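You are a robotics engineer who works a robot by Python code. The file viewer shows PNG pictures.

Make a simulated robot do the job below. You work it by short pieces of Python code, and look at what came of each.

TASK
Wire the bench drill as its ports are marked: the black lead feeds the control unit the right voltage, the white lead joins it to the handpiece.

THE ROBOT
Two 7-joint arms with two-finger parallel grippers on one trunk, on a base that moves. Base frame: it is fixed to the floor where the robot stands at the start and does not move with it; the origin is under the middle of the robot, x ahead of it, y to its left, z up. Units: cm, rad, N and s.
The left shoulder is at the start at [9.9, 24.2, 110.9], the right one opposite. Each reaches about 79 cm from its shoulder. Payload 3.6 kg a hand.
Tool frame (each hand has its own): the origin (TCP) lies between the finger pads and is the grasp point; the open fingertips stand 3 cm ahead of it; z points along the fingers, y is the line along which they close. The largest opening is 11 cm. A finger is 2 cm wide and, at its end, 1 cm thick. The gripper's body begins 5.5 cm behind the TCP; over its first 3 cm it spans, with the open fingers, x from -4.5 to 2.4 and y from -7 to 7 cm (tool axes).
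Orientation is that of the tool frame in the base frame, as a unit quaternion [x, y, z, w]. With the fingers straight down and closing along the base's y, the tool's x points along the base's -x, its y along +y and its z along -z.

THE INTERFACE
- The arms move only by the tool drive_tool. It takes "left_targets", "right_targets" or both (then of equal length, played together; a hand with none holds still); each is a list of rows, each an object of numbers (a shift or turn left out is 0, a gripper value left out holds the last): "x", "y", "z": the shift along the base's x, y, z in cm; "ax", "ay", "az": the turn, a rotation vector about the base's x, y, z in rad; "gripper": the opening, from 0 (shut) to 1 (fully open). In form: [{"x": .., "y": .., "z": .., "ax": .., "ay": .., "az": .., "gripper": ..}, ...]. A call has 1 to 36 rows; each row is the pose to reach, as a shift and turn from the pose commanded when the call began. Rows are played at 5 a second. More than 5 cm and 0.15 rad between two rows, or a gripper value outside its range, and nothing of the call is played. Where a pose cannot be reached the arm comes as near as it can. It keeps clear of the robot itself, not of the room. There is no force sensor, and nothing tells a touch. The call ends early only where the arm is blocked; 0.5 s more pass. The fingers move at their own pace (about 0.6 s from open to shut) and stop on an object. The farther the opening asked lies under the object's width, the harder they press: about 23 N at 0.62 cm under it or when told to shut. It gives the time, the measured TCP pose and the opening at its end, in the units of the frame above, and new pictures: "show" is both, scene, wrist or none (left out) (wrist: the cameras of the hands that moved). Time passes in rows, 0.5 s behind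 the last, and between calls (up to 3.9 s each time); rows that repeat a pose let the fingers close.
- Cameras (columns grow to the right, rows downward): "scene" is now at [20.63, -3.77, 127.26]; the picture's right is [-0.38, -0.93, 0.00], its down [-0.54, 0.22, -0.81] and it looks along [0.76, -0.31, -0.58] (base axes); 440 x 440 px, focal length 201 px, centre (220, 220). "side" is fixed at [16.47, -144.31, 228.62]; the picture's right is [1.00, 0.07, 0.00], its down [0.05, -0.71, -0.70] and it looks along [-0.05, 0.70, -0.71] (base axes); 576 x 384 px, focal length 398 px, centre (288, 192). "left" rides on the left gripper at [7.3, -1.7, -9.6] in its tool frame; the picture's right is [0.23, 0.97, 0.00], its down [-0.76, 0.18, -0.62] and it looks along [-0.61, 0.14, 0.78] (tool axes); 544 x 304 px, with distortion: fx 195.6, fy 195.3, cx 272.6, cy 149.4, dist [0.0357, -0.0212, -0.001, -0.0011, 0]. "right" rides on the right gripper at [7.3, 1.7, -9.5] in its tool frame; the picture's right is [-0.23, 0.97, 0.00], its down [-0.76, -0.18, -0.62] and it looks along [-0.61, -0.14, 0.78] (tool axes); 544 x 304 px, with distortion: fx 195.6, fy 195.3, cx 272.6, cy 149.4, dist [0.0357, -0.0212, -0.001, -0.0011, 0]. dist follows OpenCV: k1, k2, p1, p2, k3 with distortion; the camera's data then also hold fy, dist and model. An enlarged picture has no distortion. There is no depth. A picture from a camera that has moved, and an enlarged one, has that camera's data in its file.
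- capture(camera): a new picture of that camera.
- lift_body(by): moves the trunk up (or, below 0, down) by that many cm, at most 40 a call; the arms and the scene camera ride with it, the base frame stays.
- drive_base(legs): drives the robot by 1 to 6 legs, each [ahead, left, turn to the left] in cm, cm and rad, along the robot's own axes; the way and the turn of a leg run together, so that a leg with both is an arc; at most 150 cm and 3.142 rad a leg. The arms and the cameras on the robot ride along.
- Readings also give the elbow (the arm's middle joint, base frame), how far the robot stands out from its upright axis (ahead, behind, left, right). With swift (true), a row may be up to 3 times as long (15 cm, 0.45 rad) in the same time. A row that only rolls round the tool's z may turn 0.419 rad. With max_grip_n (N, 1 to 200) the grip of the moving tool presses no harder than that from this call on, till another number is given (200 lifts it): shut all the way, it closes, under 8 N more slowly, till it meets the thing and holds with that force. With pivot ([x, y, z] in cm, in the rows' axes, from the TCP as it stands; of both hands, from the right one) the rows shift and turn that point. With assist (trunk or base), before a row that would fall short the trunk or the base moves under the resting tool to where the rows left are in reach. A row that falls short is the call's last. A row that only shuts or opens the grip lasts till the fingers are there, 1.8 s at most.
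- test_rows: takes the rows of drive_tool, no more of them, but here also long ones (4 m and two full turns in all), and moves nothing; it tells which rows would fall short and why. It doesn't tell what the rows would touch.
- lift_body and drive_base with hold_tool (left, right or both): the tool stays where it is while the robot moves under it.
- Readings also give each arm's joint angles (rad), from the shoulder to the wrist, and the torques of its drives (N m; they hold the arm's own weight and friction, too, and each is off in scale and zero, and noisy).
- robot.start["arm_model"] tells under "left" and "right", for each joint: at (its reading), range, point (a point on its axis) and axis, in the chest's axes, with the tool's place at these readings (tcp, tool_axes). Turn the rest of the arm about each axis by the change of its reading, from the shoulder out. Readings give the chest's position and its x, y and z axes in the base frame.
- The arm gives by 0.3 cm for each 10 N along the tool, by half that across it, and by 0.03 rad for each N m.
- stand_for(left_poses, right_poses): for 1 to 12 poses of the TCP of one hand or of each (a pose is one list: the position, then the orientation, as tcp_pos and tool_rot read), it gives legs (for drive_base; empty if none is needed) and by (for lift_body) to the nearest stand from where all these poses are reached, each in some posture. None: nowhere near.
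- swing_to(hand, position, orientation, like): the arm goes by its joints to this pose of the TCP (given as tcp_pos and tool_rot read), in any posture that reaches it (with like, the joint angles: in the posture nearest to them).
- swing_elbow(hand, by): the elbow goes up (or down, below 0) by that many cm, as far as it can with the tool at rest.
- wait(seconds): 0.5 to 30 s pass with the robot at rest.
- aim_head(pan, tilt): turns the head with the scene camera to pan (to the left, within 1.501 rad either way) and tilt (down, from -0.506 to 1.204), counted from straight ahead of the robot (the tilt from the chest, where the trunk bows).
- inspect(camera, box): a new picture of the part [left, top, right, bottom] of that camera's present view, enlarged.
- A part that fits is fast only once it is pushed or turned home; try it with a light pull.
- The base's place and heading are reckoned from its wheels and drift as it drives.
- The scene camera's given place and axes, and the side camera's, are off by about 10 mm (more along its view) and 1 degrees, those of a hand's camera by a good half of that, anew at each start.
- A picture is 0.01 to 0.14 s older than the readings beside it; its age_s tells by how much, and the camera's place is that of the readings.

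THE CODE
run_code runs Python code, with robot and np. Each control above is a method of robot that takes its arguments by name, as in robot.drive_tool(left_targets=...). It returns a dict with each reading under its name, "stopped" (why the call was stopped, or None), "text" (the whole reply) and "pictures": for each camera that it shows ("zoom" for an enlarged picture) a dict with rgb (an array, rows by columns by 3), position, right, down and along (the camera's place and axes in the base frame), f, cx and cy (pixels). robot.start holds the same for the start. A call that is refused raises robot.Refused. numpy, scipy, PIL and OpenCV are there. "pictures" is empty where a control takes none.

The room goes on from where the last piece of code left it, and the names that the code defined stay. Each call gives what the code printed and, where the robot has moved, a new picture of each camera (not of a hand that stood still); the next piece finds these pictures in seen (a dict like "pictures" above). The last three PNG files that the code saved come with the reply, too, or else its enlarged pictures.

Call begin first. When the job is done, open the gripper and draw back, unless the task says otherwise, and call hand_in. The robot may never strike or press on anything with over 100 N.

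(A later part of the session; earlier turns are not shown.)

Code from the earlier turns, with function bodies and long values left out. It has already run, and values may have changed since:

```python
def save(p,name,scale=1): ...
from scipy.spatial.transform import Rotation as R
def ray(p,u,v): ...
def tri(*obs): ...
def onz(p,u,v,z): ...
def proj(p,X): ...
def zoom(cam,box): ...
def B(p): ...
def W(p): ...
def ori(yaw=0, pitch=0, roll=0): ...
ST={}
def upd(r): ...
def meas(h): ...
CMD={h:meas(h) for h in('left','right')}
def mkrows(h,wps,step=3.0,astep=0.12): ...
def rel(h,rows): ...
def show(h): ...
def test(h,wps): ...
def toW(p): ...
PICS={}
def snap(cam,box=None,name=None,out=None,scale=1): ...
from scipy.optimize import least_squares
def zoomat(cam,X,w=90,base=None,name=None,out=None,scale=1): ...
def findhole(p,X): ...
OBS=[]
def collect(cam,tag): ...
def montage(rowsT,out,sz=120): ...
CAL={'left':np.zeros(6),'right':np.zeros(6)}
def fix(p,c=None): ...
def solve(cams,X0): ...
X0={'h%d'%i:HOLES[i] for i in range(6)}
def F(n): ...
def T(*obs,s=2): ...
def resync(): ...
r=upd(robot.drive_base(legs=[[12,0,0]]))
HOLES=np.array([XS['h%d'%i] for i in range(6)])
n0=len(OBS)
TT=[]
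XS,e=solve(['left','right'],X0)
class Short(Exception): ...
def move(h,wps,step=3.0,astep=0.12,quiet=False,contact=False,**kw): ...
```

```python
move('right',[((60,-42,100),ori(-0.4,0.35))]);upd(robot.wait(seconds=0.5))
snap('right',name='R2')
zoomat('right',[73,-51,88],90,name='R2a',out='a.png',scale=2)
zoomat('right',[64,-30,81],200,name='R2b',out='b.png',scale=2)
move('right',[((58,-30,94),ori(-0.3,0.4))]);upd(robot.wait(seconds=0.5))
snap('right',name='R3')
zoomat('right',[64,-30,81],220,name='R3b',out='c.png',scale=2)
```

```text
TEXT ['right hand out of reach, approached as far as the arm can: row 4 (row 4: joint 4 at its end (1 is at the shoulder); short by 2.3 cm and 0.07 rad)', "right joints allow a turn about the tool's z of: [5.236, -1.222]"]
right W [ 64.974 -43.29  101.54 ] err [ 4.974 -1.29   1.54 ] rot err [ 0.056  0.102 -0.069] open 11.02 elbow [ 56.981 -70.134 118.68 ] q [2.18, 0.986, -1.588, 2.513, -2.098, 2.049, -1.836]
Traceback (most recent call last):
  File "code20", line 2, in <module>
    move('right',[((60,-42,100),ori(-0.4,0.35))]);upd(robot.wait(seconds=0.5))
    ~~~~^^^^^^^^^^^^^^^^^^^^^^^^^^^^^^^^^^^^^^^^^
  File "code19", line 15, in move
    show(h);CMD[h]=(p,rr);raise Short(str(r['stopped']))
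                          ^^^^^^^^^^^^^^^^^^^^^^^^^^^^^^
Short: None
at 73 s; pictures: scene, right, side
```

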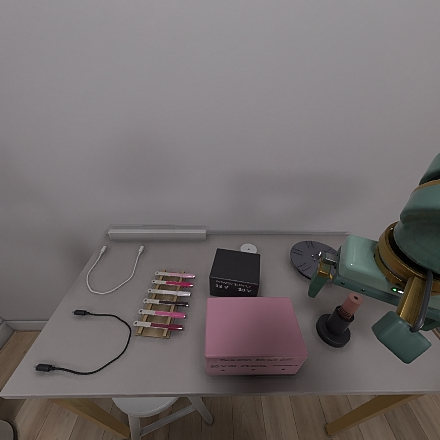

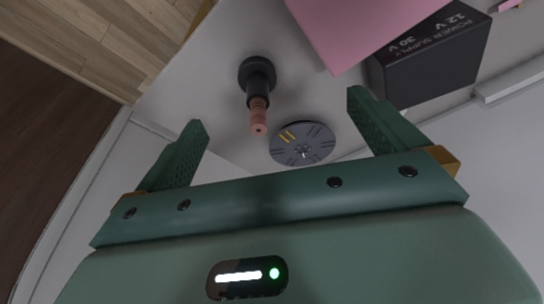

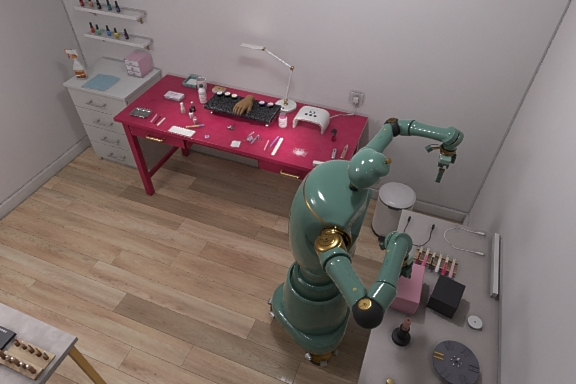

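```python
upd(robot.wait(seconds=0.5))
snap('right',name='R2')
zoomat('right',[73,-51,88],90,name='R2a',out='a.png',scale=2)
test('right',[((62,-30,100),ori(-0.3,0.0)),((59,-29,92),ori(-0.3,0.05))])
move('right',[((62,-30,100),ori(-0.3,0.0)),((59,-29,92),ori(-0.3,0.05))]);upd(robot.wait(seconds=0.5))
snap('right',name='R3')
zoomat('right',[64,-30,81],220,name='R3b',out='c.png',scale=2)
```

```text
right hand would fall short: row 4 (row 4: the arm would meet the robot's body; short by 3.4 cm and 0.017 rad; the last pose is in reach with the trunk moved by 10.0 cm; with assist the robot looks for a place from which the rows are in reach)
TEXT ["right hand out of reach, approached as far as the arm can: row 8 (row 8: the arm would meet the robot's body; short by 2.6 cm and 0.017 rad)", "right joints allow a turn about the tool's z of: [5.061, 0.0]"]
right W [ 60.078 -29.34   94.21 ] err [ 1.078 -0.34   2.21 ] rot err [ 0.011  0.02  -0.004] open 11.02 elbow [ 67.992 -56.646 114.68 ] q [1.899, 0.456, -1.587, 2.424, -2.096, 1.861, -1.457]
Traceback (most recent call last):
  File "code21", line 6, in <module>
    move('right',[((62,-30,100),ori(-0.3,0.0)),((59,-29,92),ori(-0.3,0.05))]);upd(robot.wait(seconds=0.5))
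    ~~~~^^^^^^^^^^^^^^^^^^^^^^^^^^^^^^^^^^^^^^^^^^^^^^^^^^^^^^^^^^^^^^^^^^^^^
  File "code19", line 15, in move
    show(h);CMD[h]=(p,rr);raise Short(str(r['stopped']))
                          ^^^^^^^^^^^^^^^^^^^^^^^^^^^^^^
Short: None
at 75 s; pictures: scene, right, side, a.png
```

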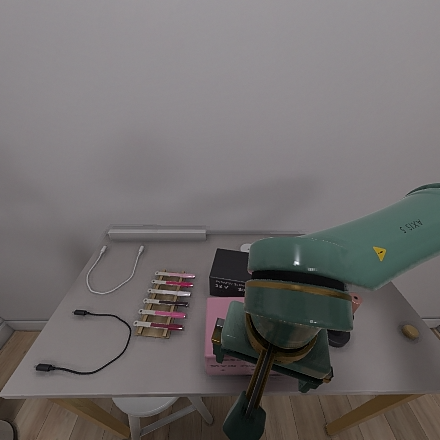

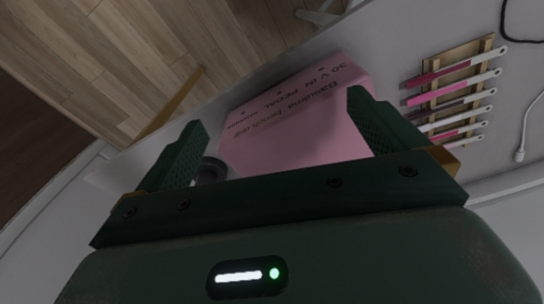

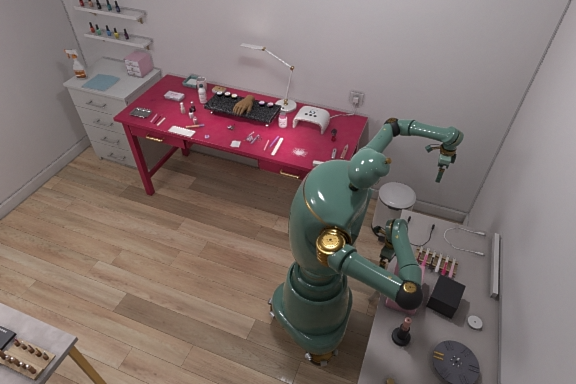

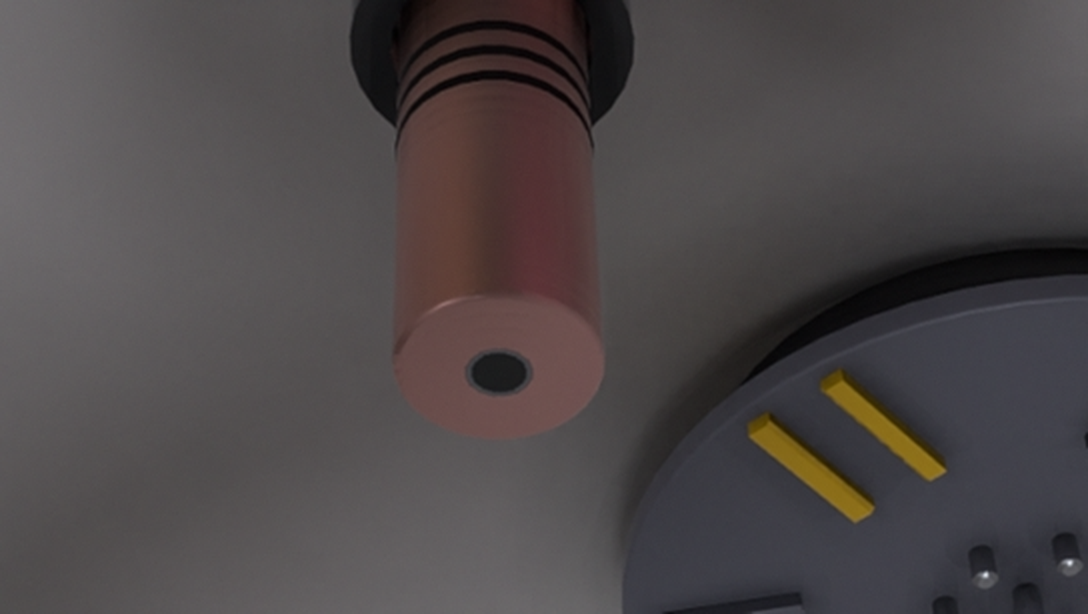

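```python
upd(robot.wait(seconds=0.5))
snap('right',name='R3')
zoomat('right',[64,-30,81],220,name='R3b',out='c.png',scale=2)
print('handpiece port',T(('R1a',476,345),('R2a',499,372)))
def ok(h,wps):
    rows=mkrows(h,wps,step=6,astep=0.25)
    t=robot.test_rows(**{h+'_targets':rel(h,rows[:36])})['text']
    if 'every row is in reach' not in t: print('TEST',t);return False
    return True
def go(h,wps,**kw):
    if not ok(h,wps): raise Short('test failed')
    return move(h,wps,**kw)
go('right',[((66,-33,102),ori(-0.3,0.0)),((72,-58,110),ori(-0.3,0))])
go('left',[((78,0,102),ori(-1.0,0)),((86,-28,96),ori(-1.767,0))]);upd(robot.wait(seconds=0.5))
snap('left',name='L7',out='a.png',scale=2)
zoomat('left',[86,-28,83],200,name='L7a',out='b.png',scale=2)
```

```text
handpiece port (array([ 72.134, -50.939,  90.234]), [0.09, 0.09])
TEXT ["right joints allow a turn about the tool's z of: [6.283, 0.0]"]
right W [ 71.811 -57.66  110.26 ] err [-0.189  0.34   0.26 ] rot err [-0.002  0.002  0.002] open 11.02 elbow [ 49.897 -73.722 119.69 ] q [2.503, 1.208, -1.829, 1.915, -2.098, 2.391, -3.011]
TEXT ["left joints allow a turn about the tool's z of: [3.316, -3.316]"]
left W [ 85.44  -28.196  96.32 ] err [-0.56  -0.196  0.32 ] rot err [-0.003  0.003  0.004] open 10.97 elbow [ 69.093  -4.387 112.35 ] q [1.812, -0.141, -1.449, 0.934, 2.218, -2.066, 0.002]
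at 84 s; pictures: scene, right, left, side, c.png, a.png, b.png
```

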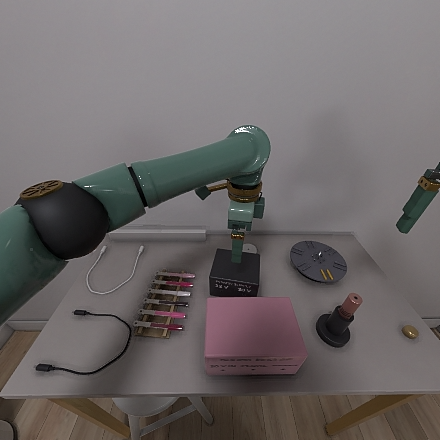

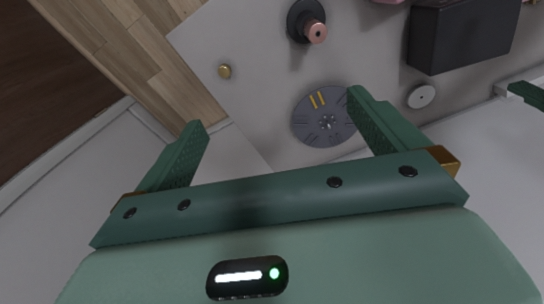

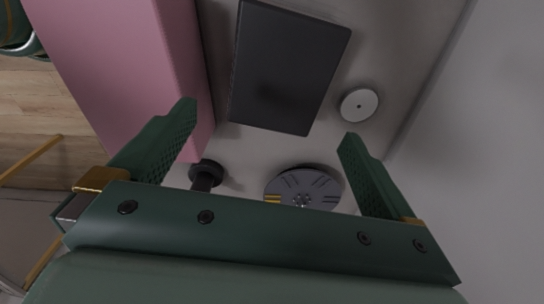

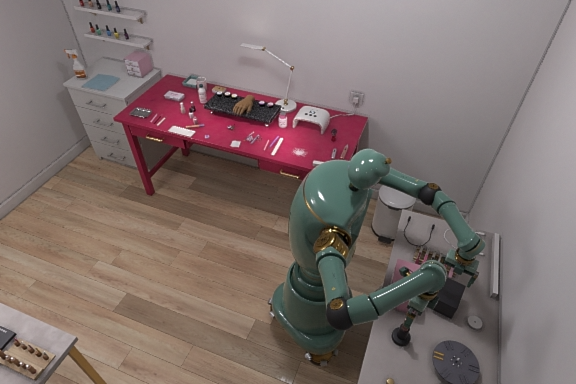

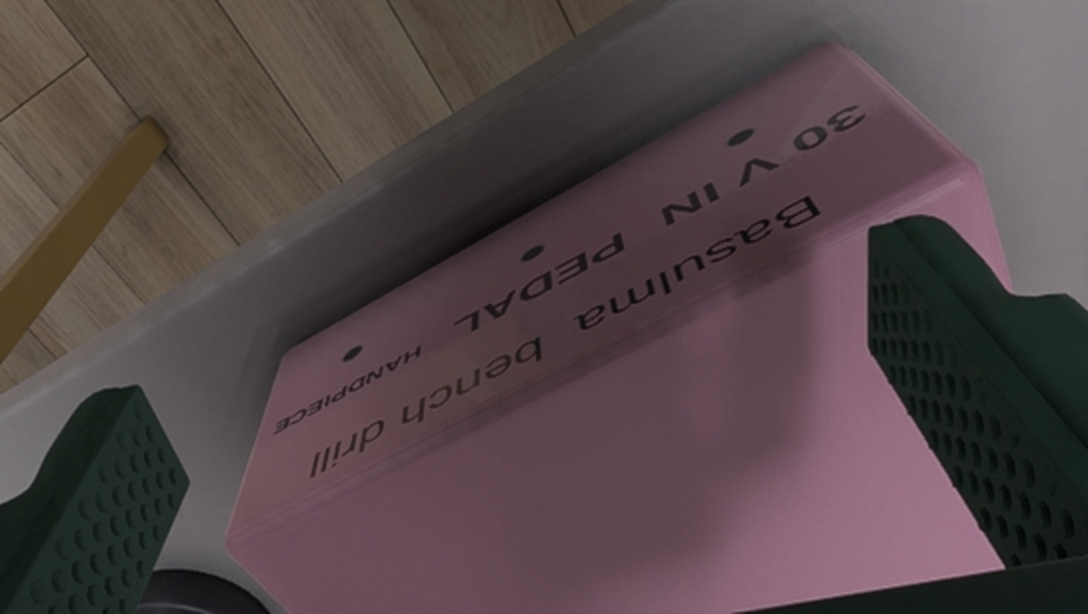

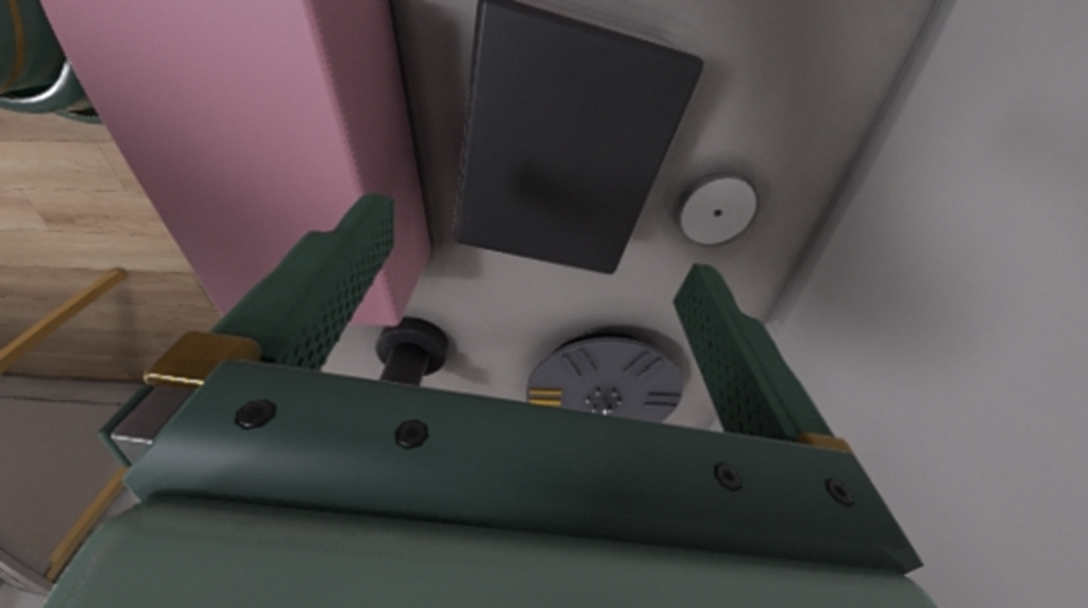

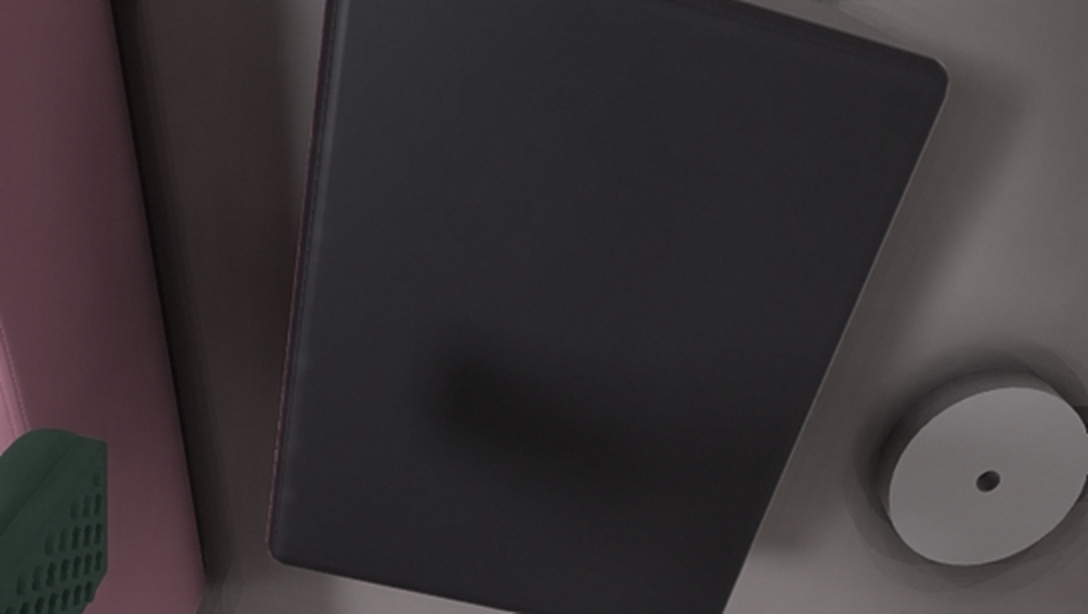

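```python
p=F('L7a')
fr=[onz(p,u/2,v/2,83.7) for u,v in[(331,5),(273,540)]];bk=[onz(p,u/2,v/2,83.7) for u,v in[(944,95),(727,605)]]
print(fr,bk)
t=fr[0]-fr[1];t/=np.linalg.norm(t);n=np.array([t[1],-t[0],0]);print('n',n,np.arctan2(n[1],n[0]),[(b-fr[0])@n for b in bk])
print('bottom line',[onz(p,u/2,v/2,75.8) for u,v in[(325,5),(266,540)]])
print('pink back bottom',[onz(p,u/2,v/2,76.3) for u,v in[(108,5),(204,580)]])
print('right side',[onz(p,u/2,v/2,83.7) for u,v in[(290,565),(560,611)]],'left side',[onz(p,u/2,v/2,83.7) for u,v in[(745,2),(930,57)]])
print('disc',[onz(p,u/2,v/2,77.1) for u,v in[(988,481),(889,500)]])
b=F('L7');tp,tr=b['tool']
for X in[(1,-5.485,3),(-1,-5.485,3),(1,5.485,3),(-1,5.485,3)]: print(X,2*proj(b,tp+tr.apply(X)),2*proj(PICS['L7'],tp+tr.apply(X)))
snap('left',[150,80,240,131],out='a.png',scale=2,name='fa');snap('left',[310,115,400,166],out='b.png',scale=2,name='fb')
for nm in('fa','fb'):
    for X in[(1,-5.485,3),(-1,-5.485,3),(1,5.485,3),(-1,5.485,3)]: print(nm,X,2*proj(F(nm),tp+tr.apply(X)))
```

```text
[array([ 81.853, -22.512,  83.7  ]), array([ 79.884, -32.857,  83.7  ])] [array([ 92.587, -23.349,  83.7  ]), array([ 90.539, -34.095,  83.7  ])]
n [ 0.982 -0.187  0.   ] -0.18808055329540682 [np.float64(10.700549236601319), np.float64(10.698095581107834)]
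bottom line [array([ 80.555, -23.264,  75.8  ]), array([ 77.788, -37.384,  75.8  ])]
pink back bottom [array([ 75.702, -23.443,  76.3  ]), array([ 75.812, -38.627,  76.3  ])]
right side [array([ 80.216, -33.5  ,  83.7  ]), array([ 86.576, -34.459,  83.7  ])] left side [array([ 88.838, -22.148,  83.7  ]), array([ 92.176, -22.791,  83.7  ])]
disc [array([ 98.968, -33.717,  77.1  ]), array([ 96.299, -34.446,  77.1  ])]
(1, -5.485, 3) [392.48  200.495] [390.24  187.029]
(-1, -5.485, 3) [392.628 251.568] [391.122 238.489]
(1, 5.485, 3) [699.573 267.5  ] [693.355 251.59 ]
(-1, 5.485, 3) [675.628 308.097] [670.567 292.831]
fa (1, -5.485, 3) [555.759 244.134]
fa (-1, -5.485, 3) [555.089 549.773]
fa (1, 5.485, 3) [2397.101  645.077]
fa (-1, 5.485, 3) [2254.361  889.279]
fb (1, -5.485, 3) [-1353.215  -174.018]
fb (-1, -5.485, 3) [-1353.884   131.077]
fb (1, 5.485, 3) [484.85  226.211]
fb (-1, 5.485, 3) [342.365 469.979]
at 84 s; pictures: a.png, b.png
```

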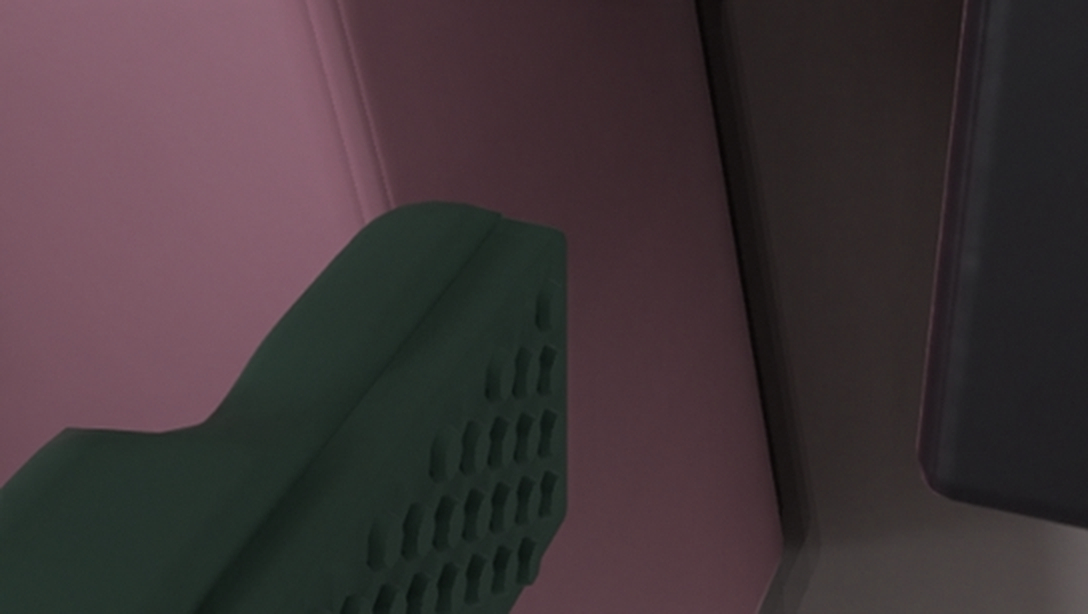

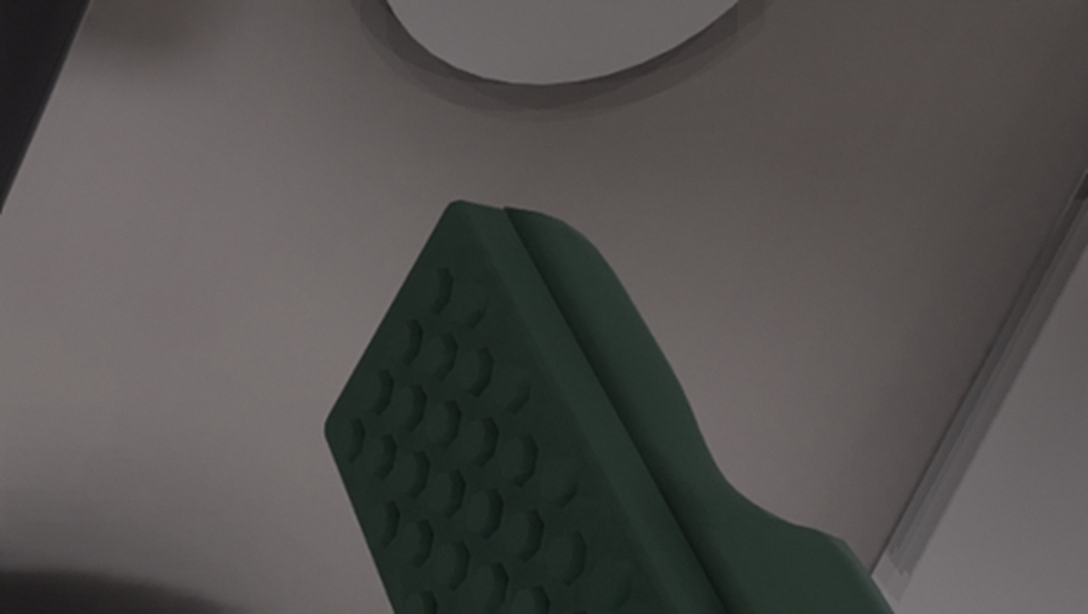

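```python
snap('right',[155,105,245,156],out='a.png',scale=2,name='ga');snap('right',[310,70,400,121],out='b.png',scale=2,name='gb')
def settle(h,p=None,r=None,tol=0.06,n=4,quiet=False):
    # closed loop on the measured pose
    if p is None: p=CMD[h][0].copy()
    if r is None: r=CMD[h][1]
    p=np.array(p,float)
    for i in range(n):
        upd(robot.wait(seconds=0.5));pm,rm=meas(h);e=p-pm;er=(r*rm.inv())
        if np.linalg.norm(e)<tol and er.magnitude()<0.008: break
        if np.linalg.norm(e)>1.0: print('big err',e);break
        move(h,[(CMD[h][0]+0.8*e,R.from_rotvec(0.7*er.as_rotvec()*(er.magnitude()>0.006))*CMD[h][1])],quiet=True)
    pm,rm=meas(h)
    if not quiet: print('settled',pm,'err',pm-p,(rm*r.inv()).as_rotvec(),'cmd off',CMD[h][0]-p)
show('left')
```

```text
left W [ 85.436 -28.218  96.33 ] err [-0.564 -0.218  0.33 ] rot err [-0.003 -0.     0.004] open 10.97 elbow [ 69.093  -4.387 112.35 ] q [1.812, -0.141, -1.449, 0.934, 2.218, -2.066, 0.003]
at 84 s; pictures: a.png, b.png
```

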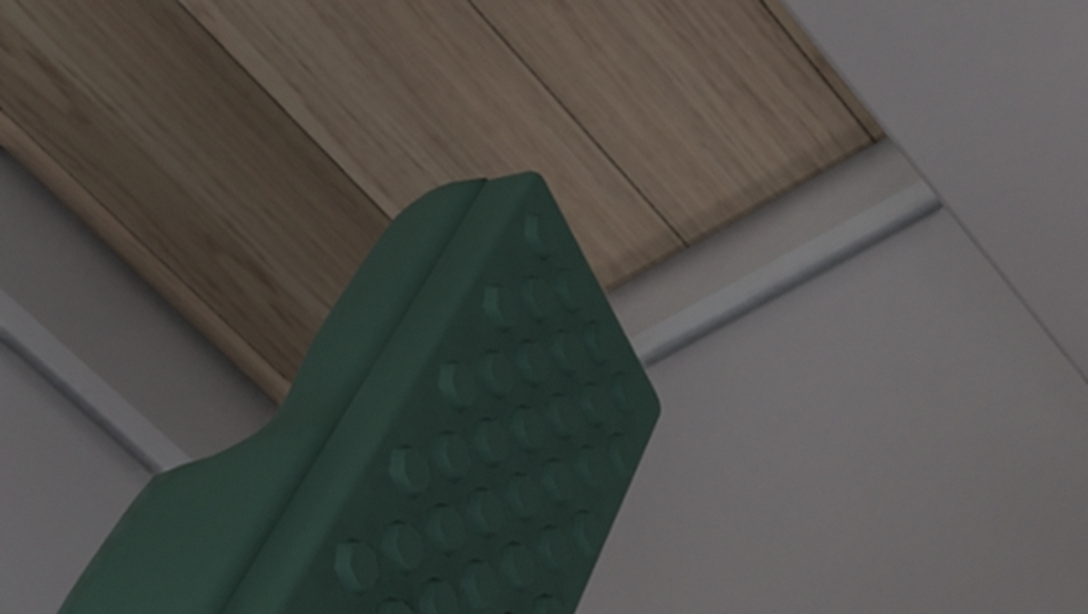

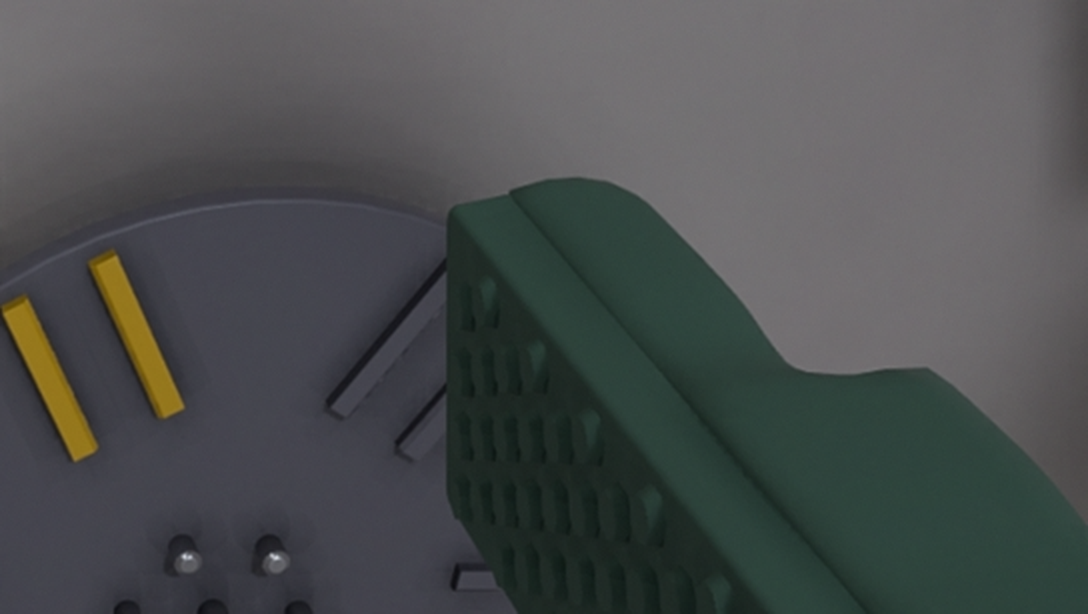

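```python
TIPS=[('fa',567,231,(1,-5.485,3)),('fa',566,526,(-1,-5.485,3)),('fb',456,197,(1,5.485,3)),('fb',322,431,(-1,5.485,3)),
      ('ga',539,169,(1,-5.5,3)),('ga',663,409,(-1,-5.5,3)),('gb',448,206,(1,5.5,3)),('gb',448,505,(-1,5.5,3))]
def solve2(X0,sig=0.06):
    cams=['left','right'];names=sorted({o[2] for o in OBS})
    def res(x,raw=False):
        cs={c:x[6*i:6*i+6] for i,c in enumerate(cams)};Xs=x[12:].reshape(-1,3);out=[];o2=[]
        for cam,tag,n,p,u,v in OBS:
            q=fix(p,cs[cam]);X=Xs[names.index(n)]
            out+=list((proj(q,X)-[u,v])/p['f']*np.linalg.norm(X-q['position'])/0.12)
        for nm,u,v,Xt in TIPS:
            p=PICS[nm];q=fix(p,cs[p['cam']]);X=p['tool'][0]+p['tool'][1].apply(Xt)
            o2+=list((proj(q,X)-[u/2,v/2])/p['f']*np.linalg.norm(X-q['position'])/sig)
        if raw: return np.array(out)*0.12,np.array(o2)*sig
        out+=o2
        for c in cams: out+=list(cs[c][:3]/0.012)+list(cs[c][3:]/0.5)
        return np.array(out)
    s=least_squares(res,np.concatenate([np.zeros(12)]+[X0[n] for n in names]),loss='soft_l1')
    sd=np.sqrt(np.diag(np.linalg.inv(s.jac.T@s.jac)))
    e,e2=res(s.x,True);print('rms',np.sqrt((e**2).mean()),'tips',e2)
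    for i,c in enumerate(cams): CAL[c]=s.x[6*i:6*i+6];print(c,np.round(CAL[c],4).tolist(),'sd',np.round(sd[6*i:6*i+6],4).tolist())
    return dict(zip(names,s.x[12:].reshape(-1,3))),e
XS,e=solve2(X0);print(XS)
p=F('L7a')
for z in(83.7,84.0):
    fr=[onz(p,u/2,v/2,z) for u,v in[(331,5),(273,540)]];bk=[onz(p,u/2,v/2,z) for u,v in[(944,95),(727,605)]]
    t=fr[0]-fr[1];t/=np.linalg.norm(t);n=np.array([t[1],-t[0],0]);print(fr,bk,np.arctan2(n[1],n[0]),[(b-fr[0])@n for b in bk])
print('12V',T(('A1',640,222),('L1z',563,432),('L6a',640,230)))
print('30V',T(('A1',470,148),('L1z',360,339),('L6a',517,413)))
print('sup top FL',T(('L1z',660,556),('L6a',772,190)))
print('sup bot FL',T(('L1z',666,444),('L6a',712,73)))
print('plug',T(('L3b',435,285),('L5b',369,430)),T(('L3b',659,346),('L5b',536,120)))
print('handpiece port',T(('R1a',476,345),('R2a',499,372)))
```

```text
rms 0.06693687843678404 tips [-0.001 -0.013  0.005  0.019  0.008  0.013 -0.01   0.067  0.017 -0.001  0.054  0.066  0.012 -0.02   0.006  0.021]
left [0.0077, 0.002, -0.0038, 0.2845, -0.0944, 0.144] sd [0.0022, 0.0026, 0.0046, 0.0632, 0.0672, 0.065]
right [-0.0096, 0.0072, -0.0061, -0.319, -0.3172, -0.8122] sd [0.0023, 0.0023, 0.0046, 0.0627, 0.0637, 0.0749]
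{'g0': array([73.772, -3.3  , 77.84 ]), 'g1': array([76.739, -3.61 , 77.845]), 'g2': array([79.655, -3.912, 77.935]), 'g3': array([82.665, -4.234, 77.848]), 'g4': array([85.625, -4.545, 77.853]), 'g5': array([88.585, -4.86 , 77.853]), 'h0': array([74.048, -3.435, 77.844]), 'h1': array([76.999, -3.76 , 77.846]), 'h2': array([79.981, -4.091, 77.798]), 'h3': array([82.903, -4.404, 77.836]), 'h4': array([85.862, -4.73 , 77.823]), 'h5': array([88.817, -5.055, 77.808])}
[array([ 81.865, -22.474,  83.7  ]), array([ 79.815, -32.988,  83.7  ])] [array([ 92.769, -23.371,  83.7  ]), array([ 90.641, -34.282,  83.7  ])] -0.19258694916342262 [np.float64(10.873943441222991), np.float64(10.87393151445042)]
[array([ 81.91 , -22.446,  84.   ]), array([ 79.888, -32.816,  84.   ])] [array([ 92.665, -23.33 ,  84.   ]), array([ 90.567, -34.093,  84.   ])] -0.19258694916342367 [np.float64(10.725899118450696), np.float64(10.7258873540563)]
12V (array([ 81.355, -24.243,  79.42 ]), [0.05, 0.07, 0.03])
30V (array([ 80.226, -30.103,  79.264]), [0.07, 0.09, 0.02])
sup top FL (array([ 82.302, -21.096,  84.08 ]), [0.06, 0.06])
sup bot FL (array([ 82.29 , -21.03 ,  76.039]), [0.07, 0.07])
plug (array([77.426, 10.75 , 76.378]), [0.02, 0.02]) (array([77.616, 13.337, 76.47 ]), [0.04, 0.04])
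handpiece port (array([ 72.186, -50.922,  90.409]), [0.09, 0.09])
at 84 s; pictures: none, as the robot has not moved
```

```python
YS=-0.1926
nS=np.array([np.cos(YS),np.sin(YS),0]);tS=np.array([-np.sin(YS),np.cos(YS),0])
C0=np.array([86.25,-28.25,0])
oS=ori(YS-np.pi/2,0)
pm,_=meas('left');off=CMD['left'][0]-pm
go('left',[(C0+[0,0,88.0]+off,oS)],step=2)
settle('left',C0+[0,0,87.6],oS)
snap('left',name='L8',out='c.png',scale=2)
snap('left',[150,60,240,111],out='a.png',scale=2,name='fa2');snap('left',[310,100,400,151],out='b.png',scale=2,name='fb2')
```

```text
TEXT ["left joints allow a turn about the tool's z of: [2.967, -3.491]"]
left W [ 86.486 -28.145  87.61 ] err [-0.328 -0.113 -0.06 ] rot err [-0.002  0.004  0.002] open 10.97 elbow [ 68.637  -5.371 107.04 ] q [1.644, -0.168, -1.471, 0.846, 2.0, -1.908, -0.147]
TEXT ["left joints allow a turn about the tool's z of: [2.967, -3.491]"]
TEXT ["left joints allow a turn about the tool's z of: [2.967, -3.491]"]
settled [ 86.278 -28.216  87.64 ] err [0.028 0.034 0.04 ] [-0.002  0.004  0.002] cmd off [ 0.29   0.097 -0.074]
at 89 s; pictures: scene, left, side, c.png, a.png, b.png
```

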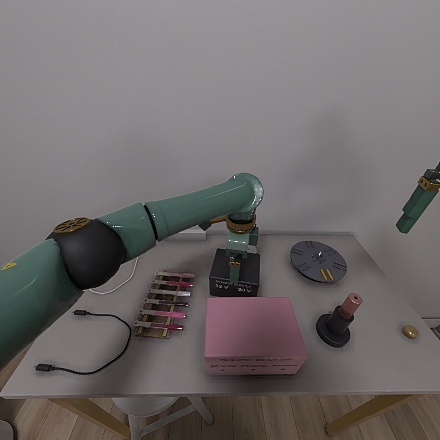

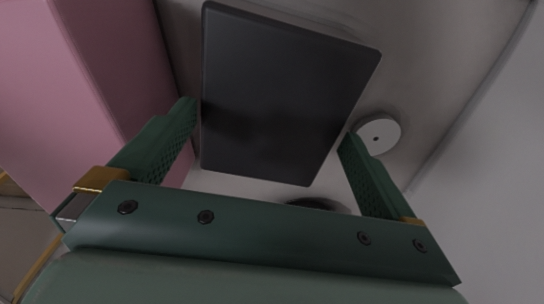

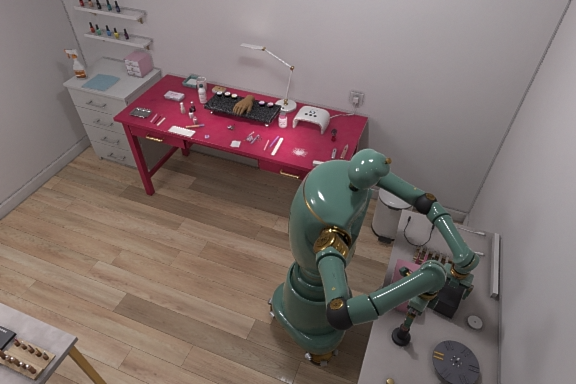

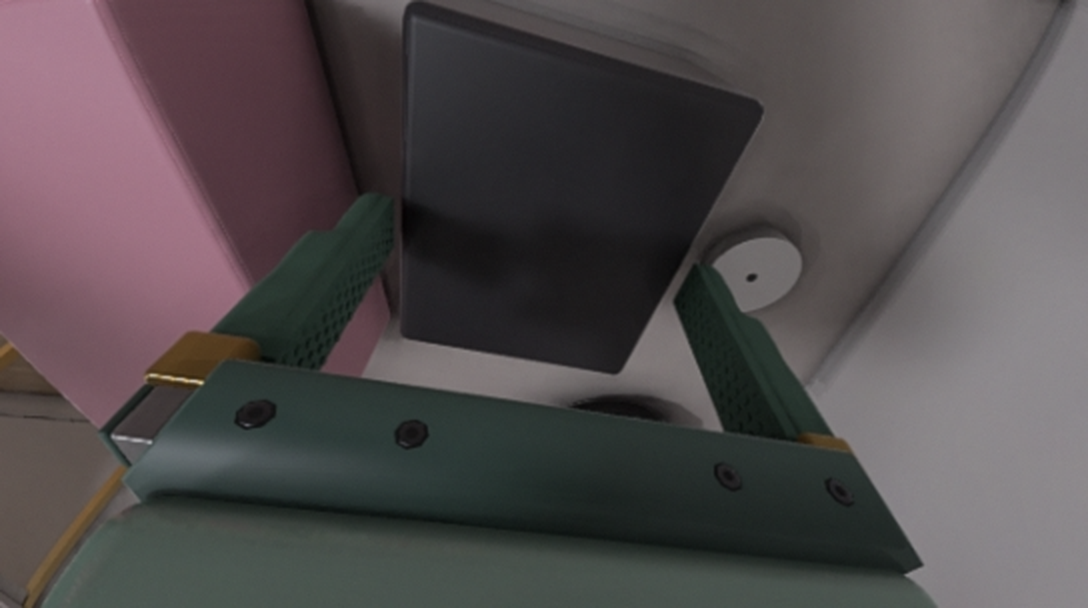

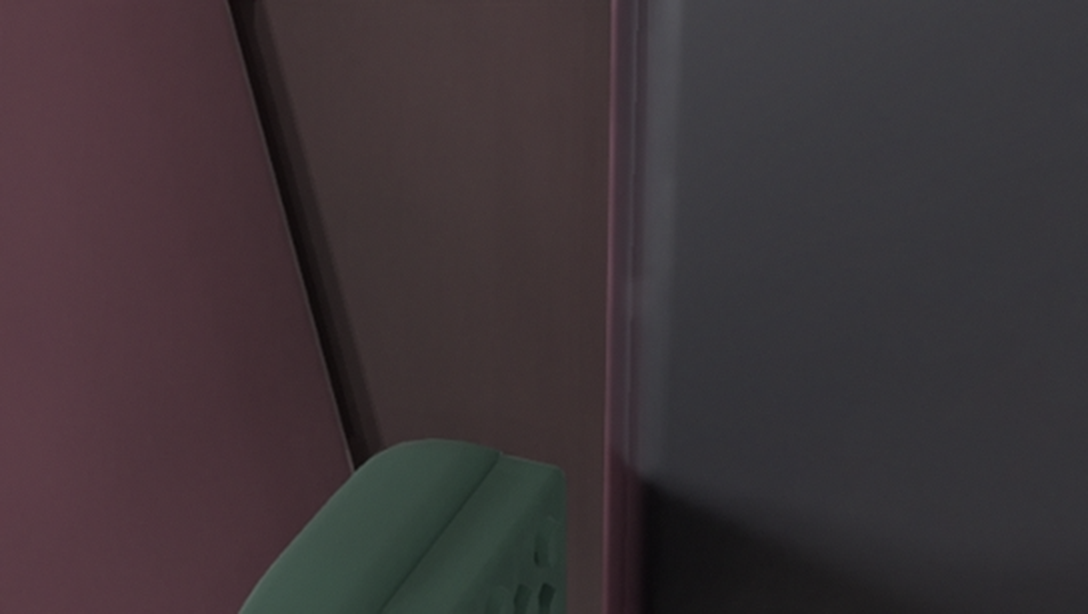

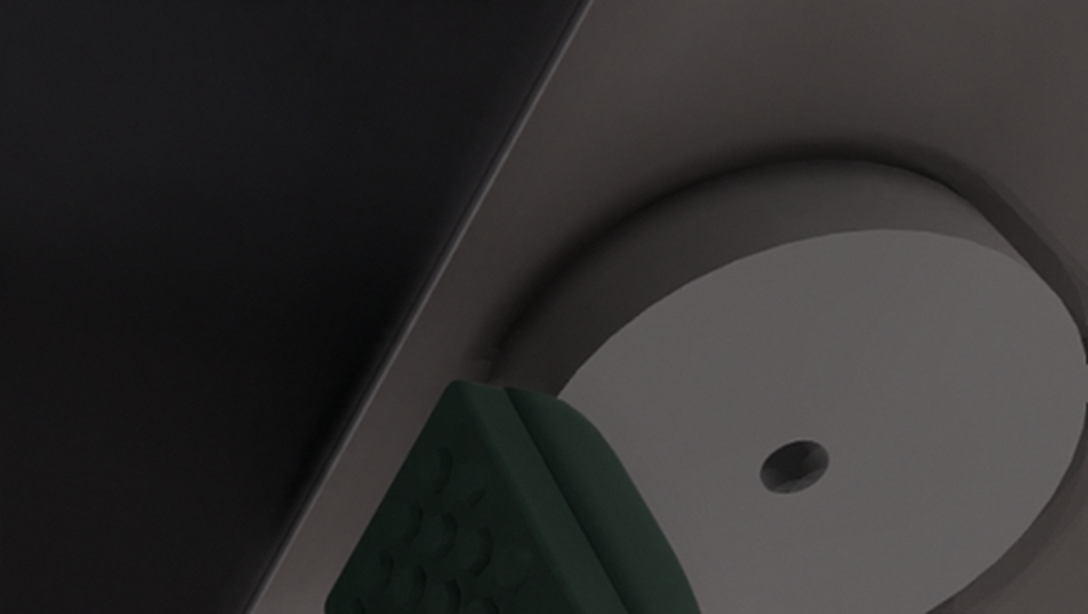

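```python
tp,tr=PICS['fa2']['tool']
for z in(83.6,83.8,84.0):
    a=[tr.inv().apply(onz(F('fa2'),u/2,v/2,z)-tp) for u,v in[(610,20),(603,600)]]
    b=[tr.inv().apply(onz(F('fb2'),u/2,v/2,z)-tp) for u,v in[(590,5),(252,610)]]
    print(z,a,b)
print('BL',T(('L7a',950,63),('L8',765,103)),'BR',T(('L7',613,274),('L8',620,376)))
def r_(x): return x
_move=move
import builtins
def move(h,wps,step=3.0,astep=0.12,quiet=False,contact=False,**kw):
    rows=mkrows(h,wps,step,astep);r=None
    while rows:
        ch,rows=rows[:36],rows[36:]
        r=upd(robot.drive_tool(**{h+'_targets':rel(h,ch)},**kw))
        CMD[h]=(ch[-1][0],ch[-1][1])
        p,rr=meas(h)
        extra=[l for l in r['text'].split('\n') if l and 'joints allow' not in l and not any(l.startswith(k) for k in('time_s','left_','right_','trunk travel','robot x','stands out','chest ','head pan'))]
        if extra: print('TEXT',extra)
        bad=np.linalg.norm(p-CMD[h][0])>1.2 or (rr*CMD[h][1].inv()).magnitude()>0.06
        if r['stopped'] or (bad and not contact) or any('out of reach' in l for l in extra):
            show(h);CMD[h]=(p,rr);raise Short(str(r['stopped']))
    if not quiet: show(h)
    return r
print(ST['left_joint torques'])
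```

```text
83.6 [array([ 3.092, -5.392,  4.053]), array([-0.448, -5.401,  4.062])] [array([3.073, 5.744, 4.011]), array([-1.762,  5.68 ,  4.023])]
83.8 [array([ 3.158, -5.336,  3.853]), array([-0.329, -5.344,  3.861])] [array([3.14 , 5.634, 3.811]), array([-1.624,  5.571,  3.823])]
84.0 [array([ 3.224, -5.279,  3.652]), array([-0.21 , -5.288,  3.661])] [array([3.206, 5.525, 3.611]), array([-1.485,  5.463,  3.623])]
BL (array([ 92.301, -22.794,  84.88 ]), [0.05, 0.05]) BR (array([ 90.154, -34.985,  84.507]), [0.08, 0.08])
[17.44, -1.01, 4.99, 1.02, -0.06, 0.09, 0.16]
at 89 s; pictures: none, as the robot has not moved
```

```python
def plane(p,a,b,s=2):
    o,d1=ray(p,a[0]/s,a[1]/s);_,d2=ray(p,b[0]/s,b[1]/s);n=np.cross(d1,d2);return o,n/np.linalg.norm(n)
def onplane(p,u,v,pl,s=2):
    o,d=ray(p,u/s,v/s);return o+d*((pl[0]-o)@pl[1])/(d@pl[1])
pl=plane(F('L7a'),(944,95),(727,605));print([onplane(F('fb2'),u,v,pl) for u,v in[(590,5),(252,610)]])
pl=plane(F('L7a'),(325,5),(266,540));print([onplane(F('fa2'),u,v,pl) for u,v in[(610,20),(603,600)]])
def nudge(h,d,**kw): return move(h,[(CMD[h][0]+np.array(d,float),)],**kw)
nudge('left',0.08*nS+[0,0,-0.5]);upd(robot.wait(seconds=0.5));show('left');print(ST['left_joint torques'])
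snap('left',[150,60,240,111],out='a.png',scale=2,name='fa3');snap('left',[310,100,400,151],out='b.png',scale=2,name='fb3')
```

```text
[array([ 91.848, -25.71 ,  84.951]), array([ 91.079, -30.191,  84.668])]
[array([ 81.237, -24.413,  82.685]), array([ 80.463, -28.188,  82.566])]
left W [ 86.223 -28.315  87.42 ] err [-0.395 -0.146  0.394] rot err [0.001 0.01  0.   ] open 10.97 elbow [ 68.497  -5.786 107.21 ] q [1.641, -0.176, -1.471, 0.836, 2.004, -1.913, -0.147]
left W [ 86.223 -28.315  87.41 ] err [-0.395 -0.146  0.384] rot err [0.002 0.011 0.   ] open 10.96 elbow [ 68.497  -5.786 107.21 ] q [1.641, -0.178, -1.47, 0.833, 2.005, -1.915, -0.147]
[13.88, -1.59, 2.81, 0.33, -0.31, 0.14, 0.2]
at 90 s; pictures: scene, side, a.png, b.png
```

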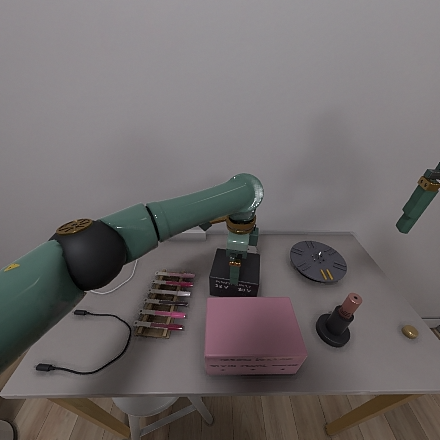

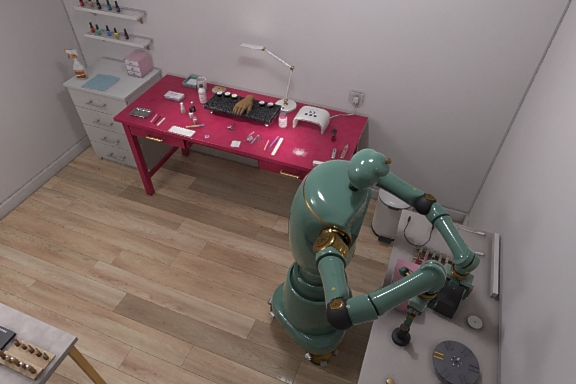

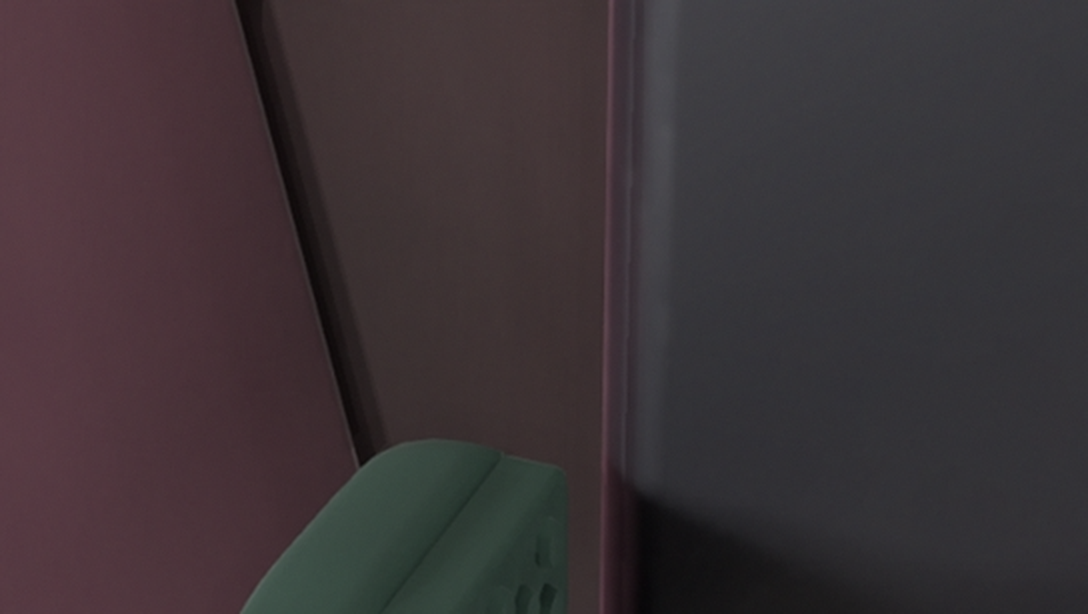

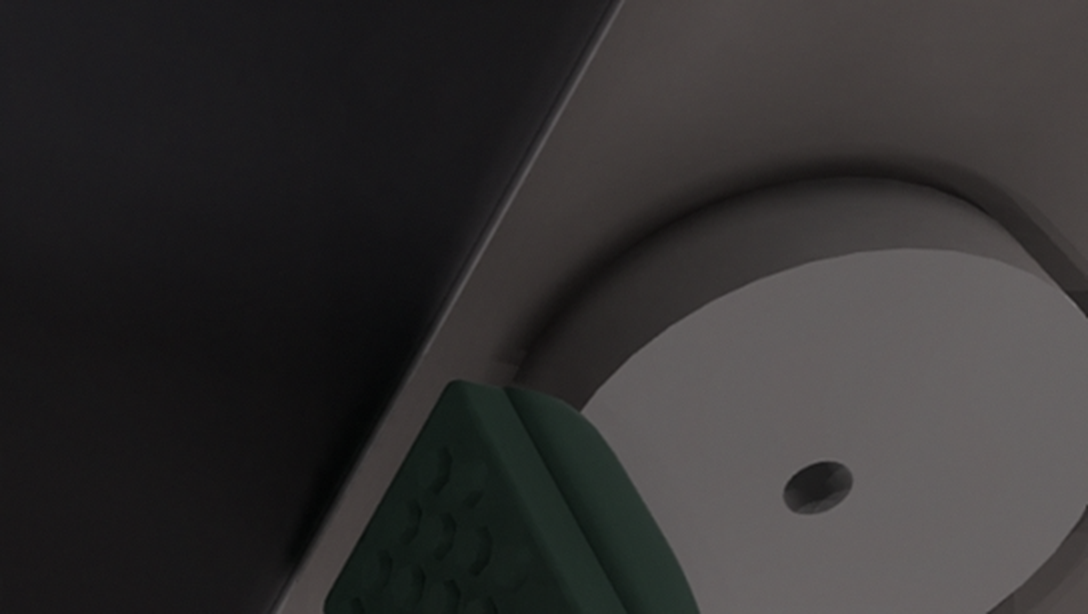

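```python
nudge('left',[0,0,5]);upd(robot.wait(seconds=0.5));show('left');print(ST['left_joint torques'])
# orientation for a two-finger push: fingers side by side along the face
oP=ori(YS,0.08)
face=np.array([81.05,-27.2,0])
print(ok('left',[(face-2.0*nS+[0,0,93],oP,0.6),(face-2.0*nS+[0,0,82.5],oP),(face+3.0*nS+[0,0,82.5],oP)]))
go('left',[(face-2.0*nS+[0,0,92]+off,oP,0.62)])
settle('left',face-2.0*nS+[0,0,91],oP)
snap('left',name='L9',out='c.png',scale=2)
```

```text
left W [ 86.268 -28.364  92.1  ] err [-0.35  -0.196  0.074] rot err [-0.     0.006  0.   ] open 10.97 elbow [ 69.133  -5.249 109.96 ] q [1.721, -0.161, -1.44, 0.881, 2.096, -2.005, -0.068]
left W [ 86.275 -28.352  92.09 ] err [-0.343 -0.183  0.064] rot err [-0.     0.006  0.   ] open 10.97 elbow [ 69.133  -5.249 109.96 ] q [1.721, -0.161, -1.44, 0.883, 2.096, -2.005, -0.068]
[17.38, -1.11, 5.05, 0.82, -0.06, 0.06, 0.17]
True
left W [ 79.186 -26.603  91.68 ] err [-0.466 -0.004  0.01 ] rot err [-0.005  0.002  0.004] open 6.79 elbow [ 69.559   1.012 114.9  ] q [1.936, 0.044, -1.763, 1.466, 2.152, -1.639, 1.703]
settled [ 79.032 -26.865  90.96 ] err [-0.055 -0.048 -0.04 ] [-0.003 -0.     0.004] cmd off [ 0.353  0.095 -0.09 ]
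at 99 s; pictures: scene, left, side, c.png
```

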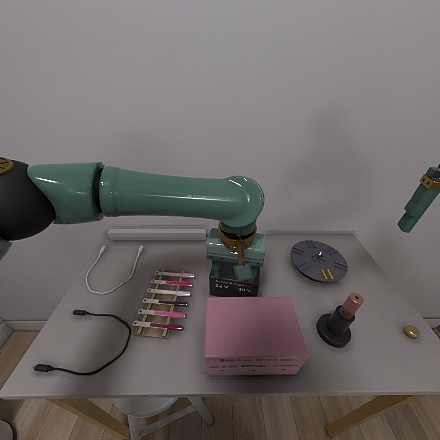

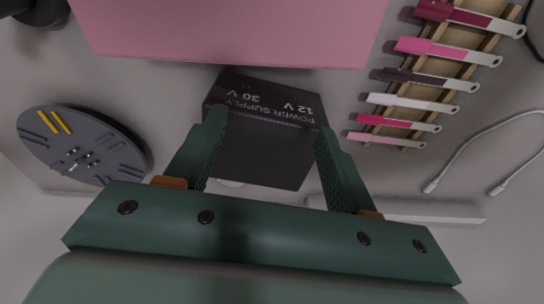

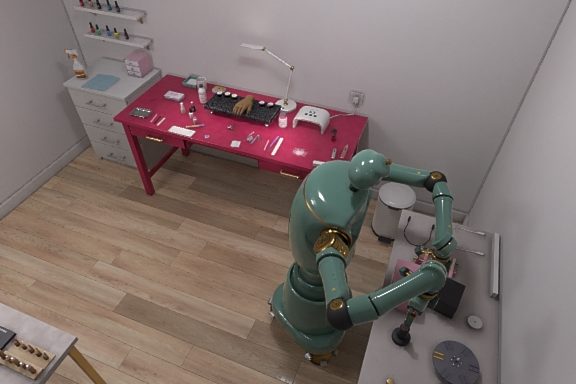

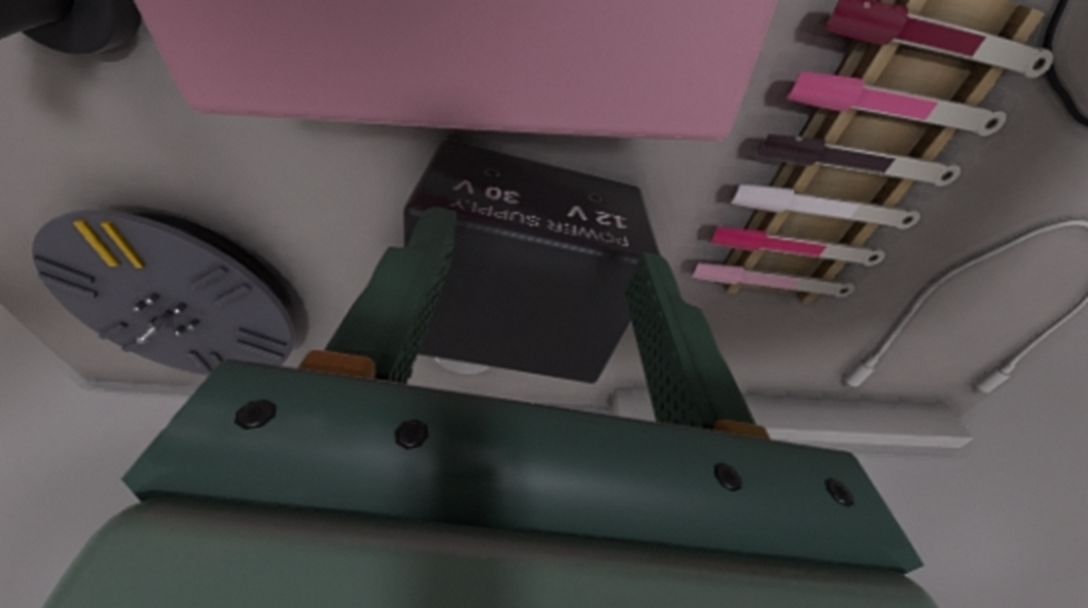

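```python
AM=robot.start['arm_model']
def fk(h,q=None):
    m=AM[h];q=np.array(ST[h+'_joint angles'] if q is None else q);dq=q-np.array(m['at'])
    Rr=R.identity();tt=np.zeros(3);pts=[];axs=[]
    for i in range(7):
        p=Rr.apply(m['point'][i])+tt;a=Rr.apply(m['axis'][i]);a/=np.linalg.norm(a);pts.append(p);axs.append(a)
        Ri=R.from_rotvec(a*dq[i]);Rr=Ri*Rr;tt=Ri.apply(tt-p)+p
    tcp=Rr.apply(m['tcp'])+tt
    Cx=np.array(ST['chest axes']).T;cp=np.array(ST['chest position'])
    f=lambda v:W(Cx@v)
    return f(tcp)+W(cp),[f(p)+W(cp) for p in pts],[f(a) for a in axs]
def tq(h,n=1):
    return np.array(ST[h+'_joint torques'])
SIG=np.array([1.2,1.2,0.8,0.8,0.15,0.15,0.1])
def force(h,t0,at=(0,0,2.4)):
    tcp,pts,axs=fk(h);X=tcp+meas(h)[1].apply(at)
    J=np.array([np.cross(a,(X-p)/100) for p,a in zip(pts,axs)])
    dt=tq(h)-t0
    Fx=np.linalg.lstsq(J/SIG[:,None],dt/SIG,rcond=None)[0]
    return Fx   # force that the hand exerts
print(fk('left')[0],meas('left')[0])
nudge('left',[0,0,-8.5],step=1.5);upd(robot.wait(seconds=0.5));t0=tq('left');print(t0)
for i in range(4):
    nudge('left',0.35*nS);print('F',force('left',t0),tq('left'))
zoomat('left',[81,-27,80],200,name='L10',out='a.png',scale=2)
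```

```text
[ 78.887 -26.761  90.901] [ 79.032 -26.865  90.96 ]
left W [ 79.131 -27.066  82.57 ] err [-0.309 -0.343  0.16 ] rot err [-0.001  0.002  0.002] open 6.79 elbow [ 69.915   0.21  109.08 ] q [1.758, 0.007, -1.838, 1.407, 1.944, -1.511, 1.669]
[16.45 -0.5   6.81 -0.17 -0.08  0.05  0.16]
left W [ 79.486 -26.995  82.63 ] err [-0.298 -0.205  0.22 ] rot err [-0.004  0.004  0.002] open 6.79 elbow [ 69.774   0.013 109.1  ] q [1.754, 0.005, -1.834, 1.389, 1.946, -1.513, 1.655]
F [ 0.181 -0.348 -2.217] [15.68 -1.18  6.19 -0.51 -0.06  0.09  0.11]
left W [ 79.573 -27.189  82.49 ] err [-0.555 -0.332  0.08 ] rot err [-0.004  0.006 -0.   ] open 6.79 elbow [ 70.106  -0.058 109.1  ] q [1.751, 0.0, -1.831, 1.374, 1.95, -1.517, 1.642]
F [ 3.734 -1.822 -1.806] [16.5   0.46  7.11 -1.97 -0.69  0.21  0.18]
left W [ 79.545 -27.165  82.59 ] err [-0.926 -0.242  0.18 ] rot err [-0.004  0.012 -0.004] open 6.79 elbow [ 69.777  -0.215 108.94 ] q [1.749, -0.003, -1.827, 1.36, 1.96, -1.52, 1.628]
F [ 8.521 -1.821 -1.573] [18.15  0.56  7.14 -3.92 -1.65 -0.04  0.2 ]
left W [ 79.867 -27.27   82.49 ] err [-0.948 -0.28   0.08 ] rot err [-0.004  0.012 -0.   ] open 6.78 elbow [ 69.6    -0.651 108.63 ] q [1.745, -0.01, -1.826, 1.339, 1.963, -1.524, 1.618]
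F [ 8.889 -2.332 -2.51 ] [18.62  0.77  6.55 -2.8  -1.73  0.08  0.22]
at 104 s; pictures: scene, left, side, a.png
```

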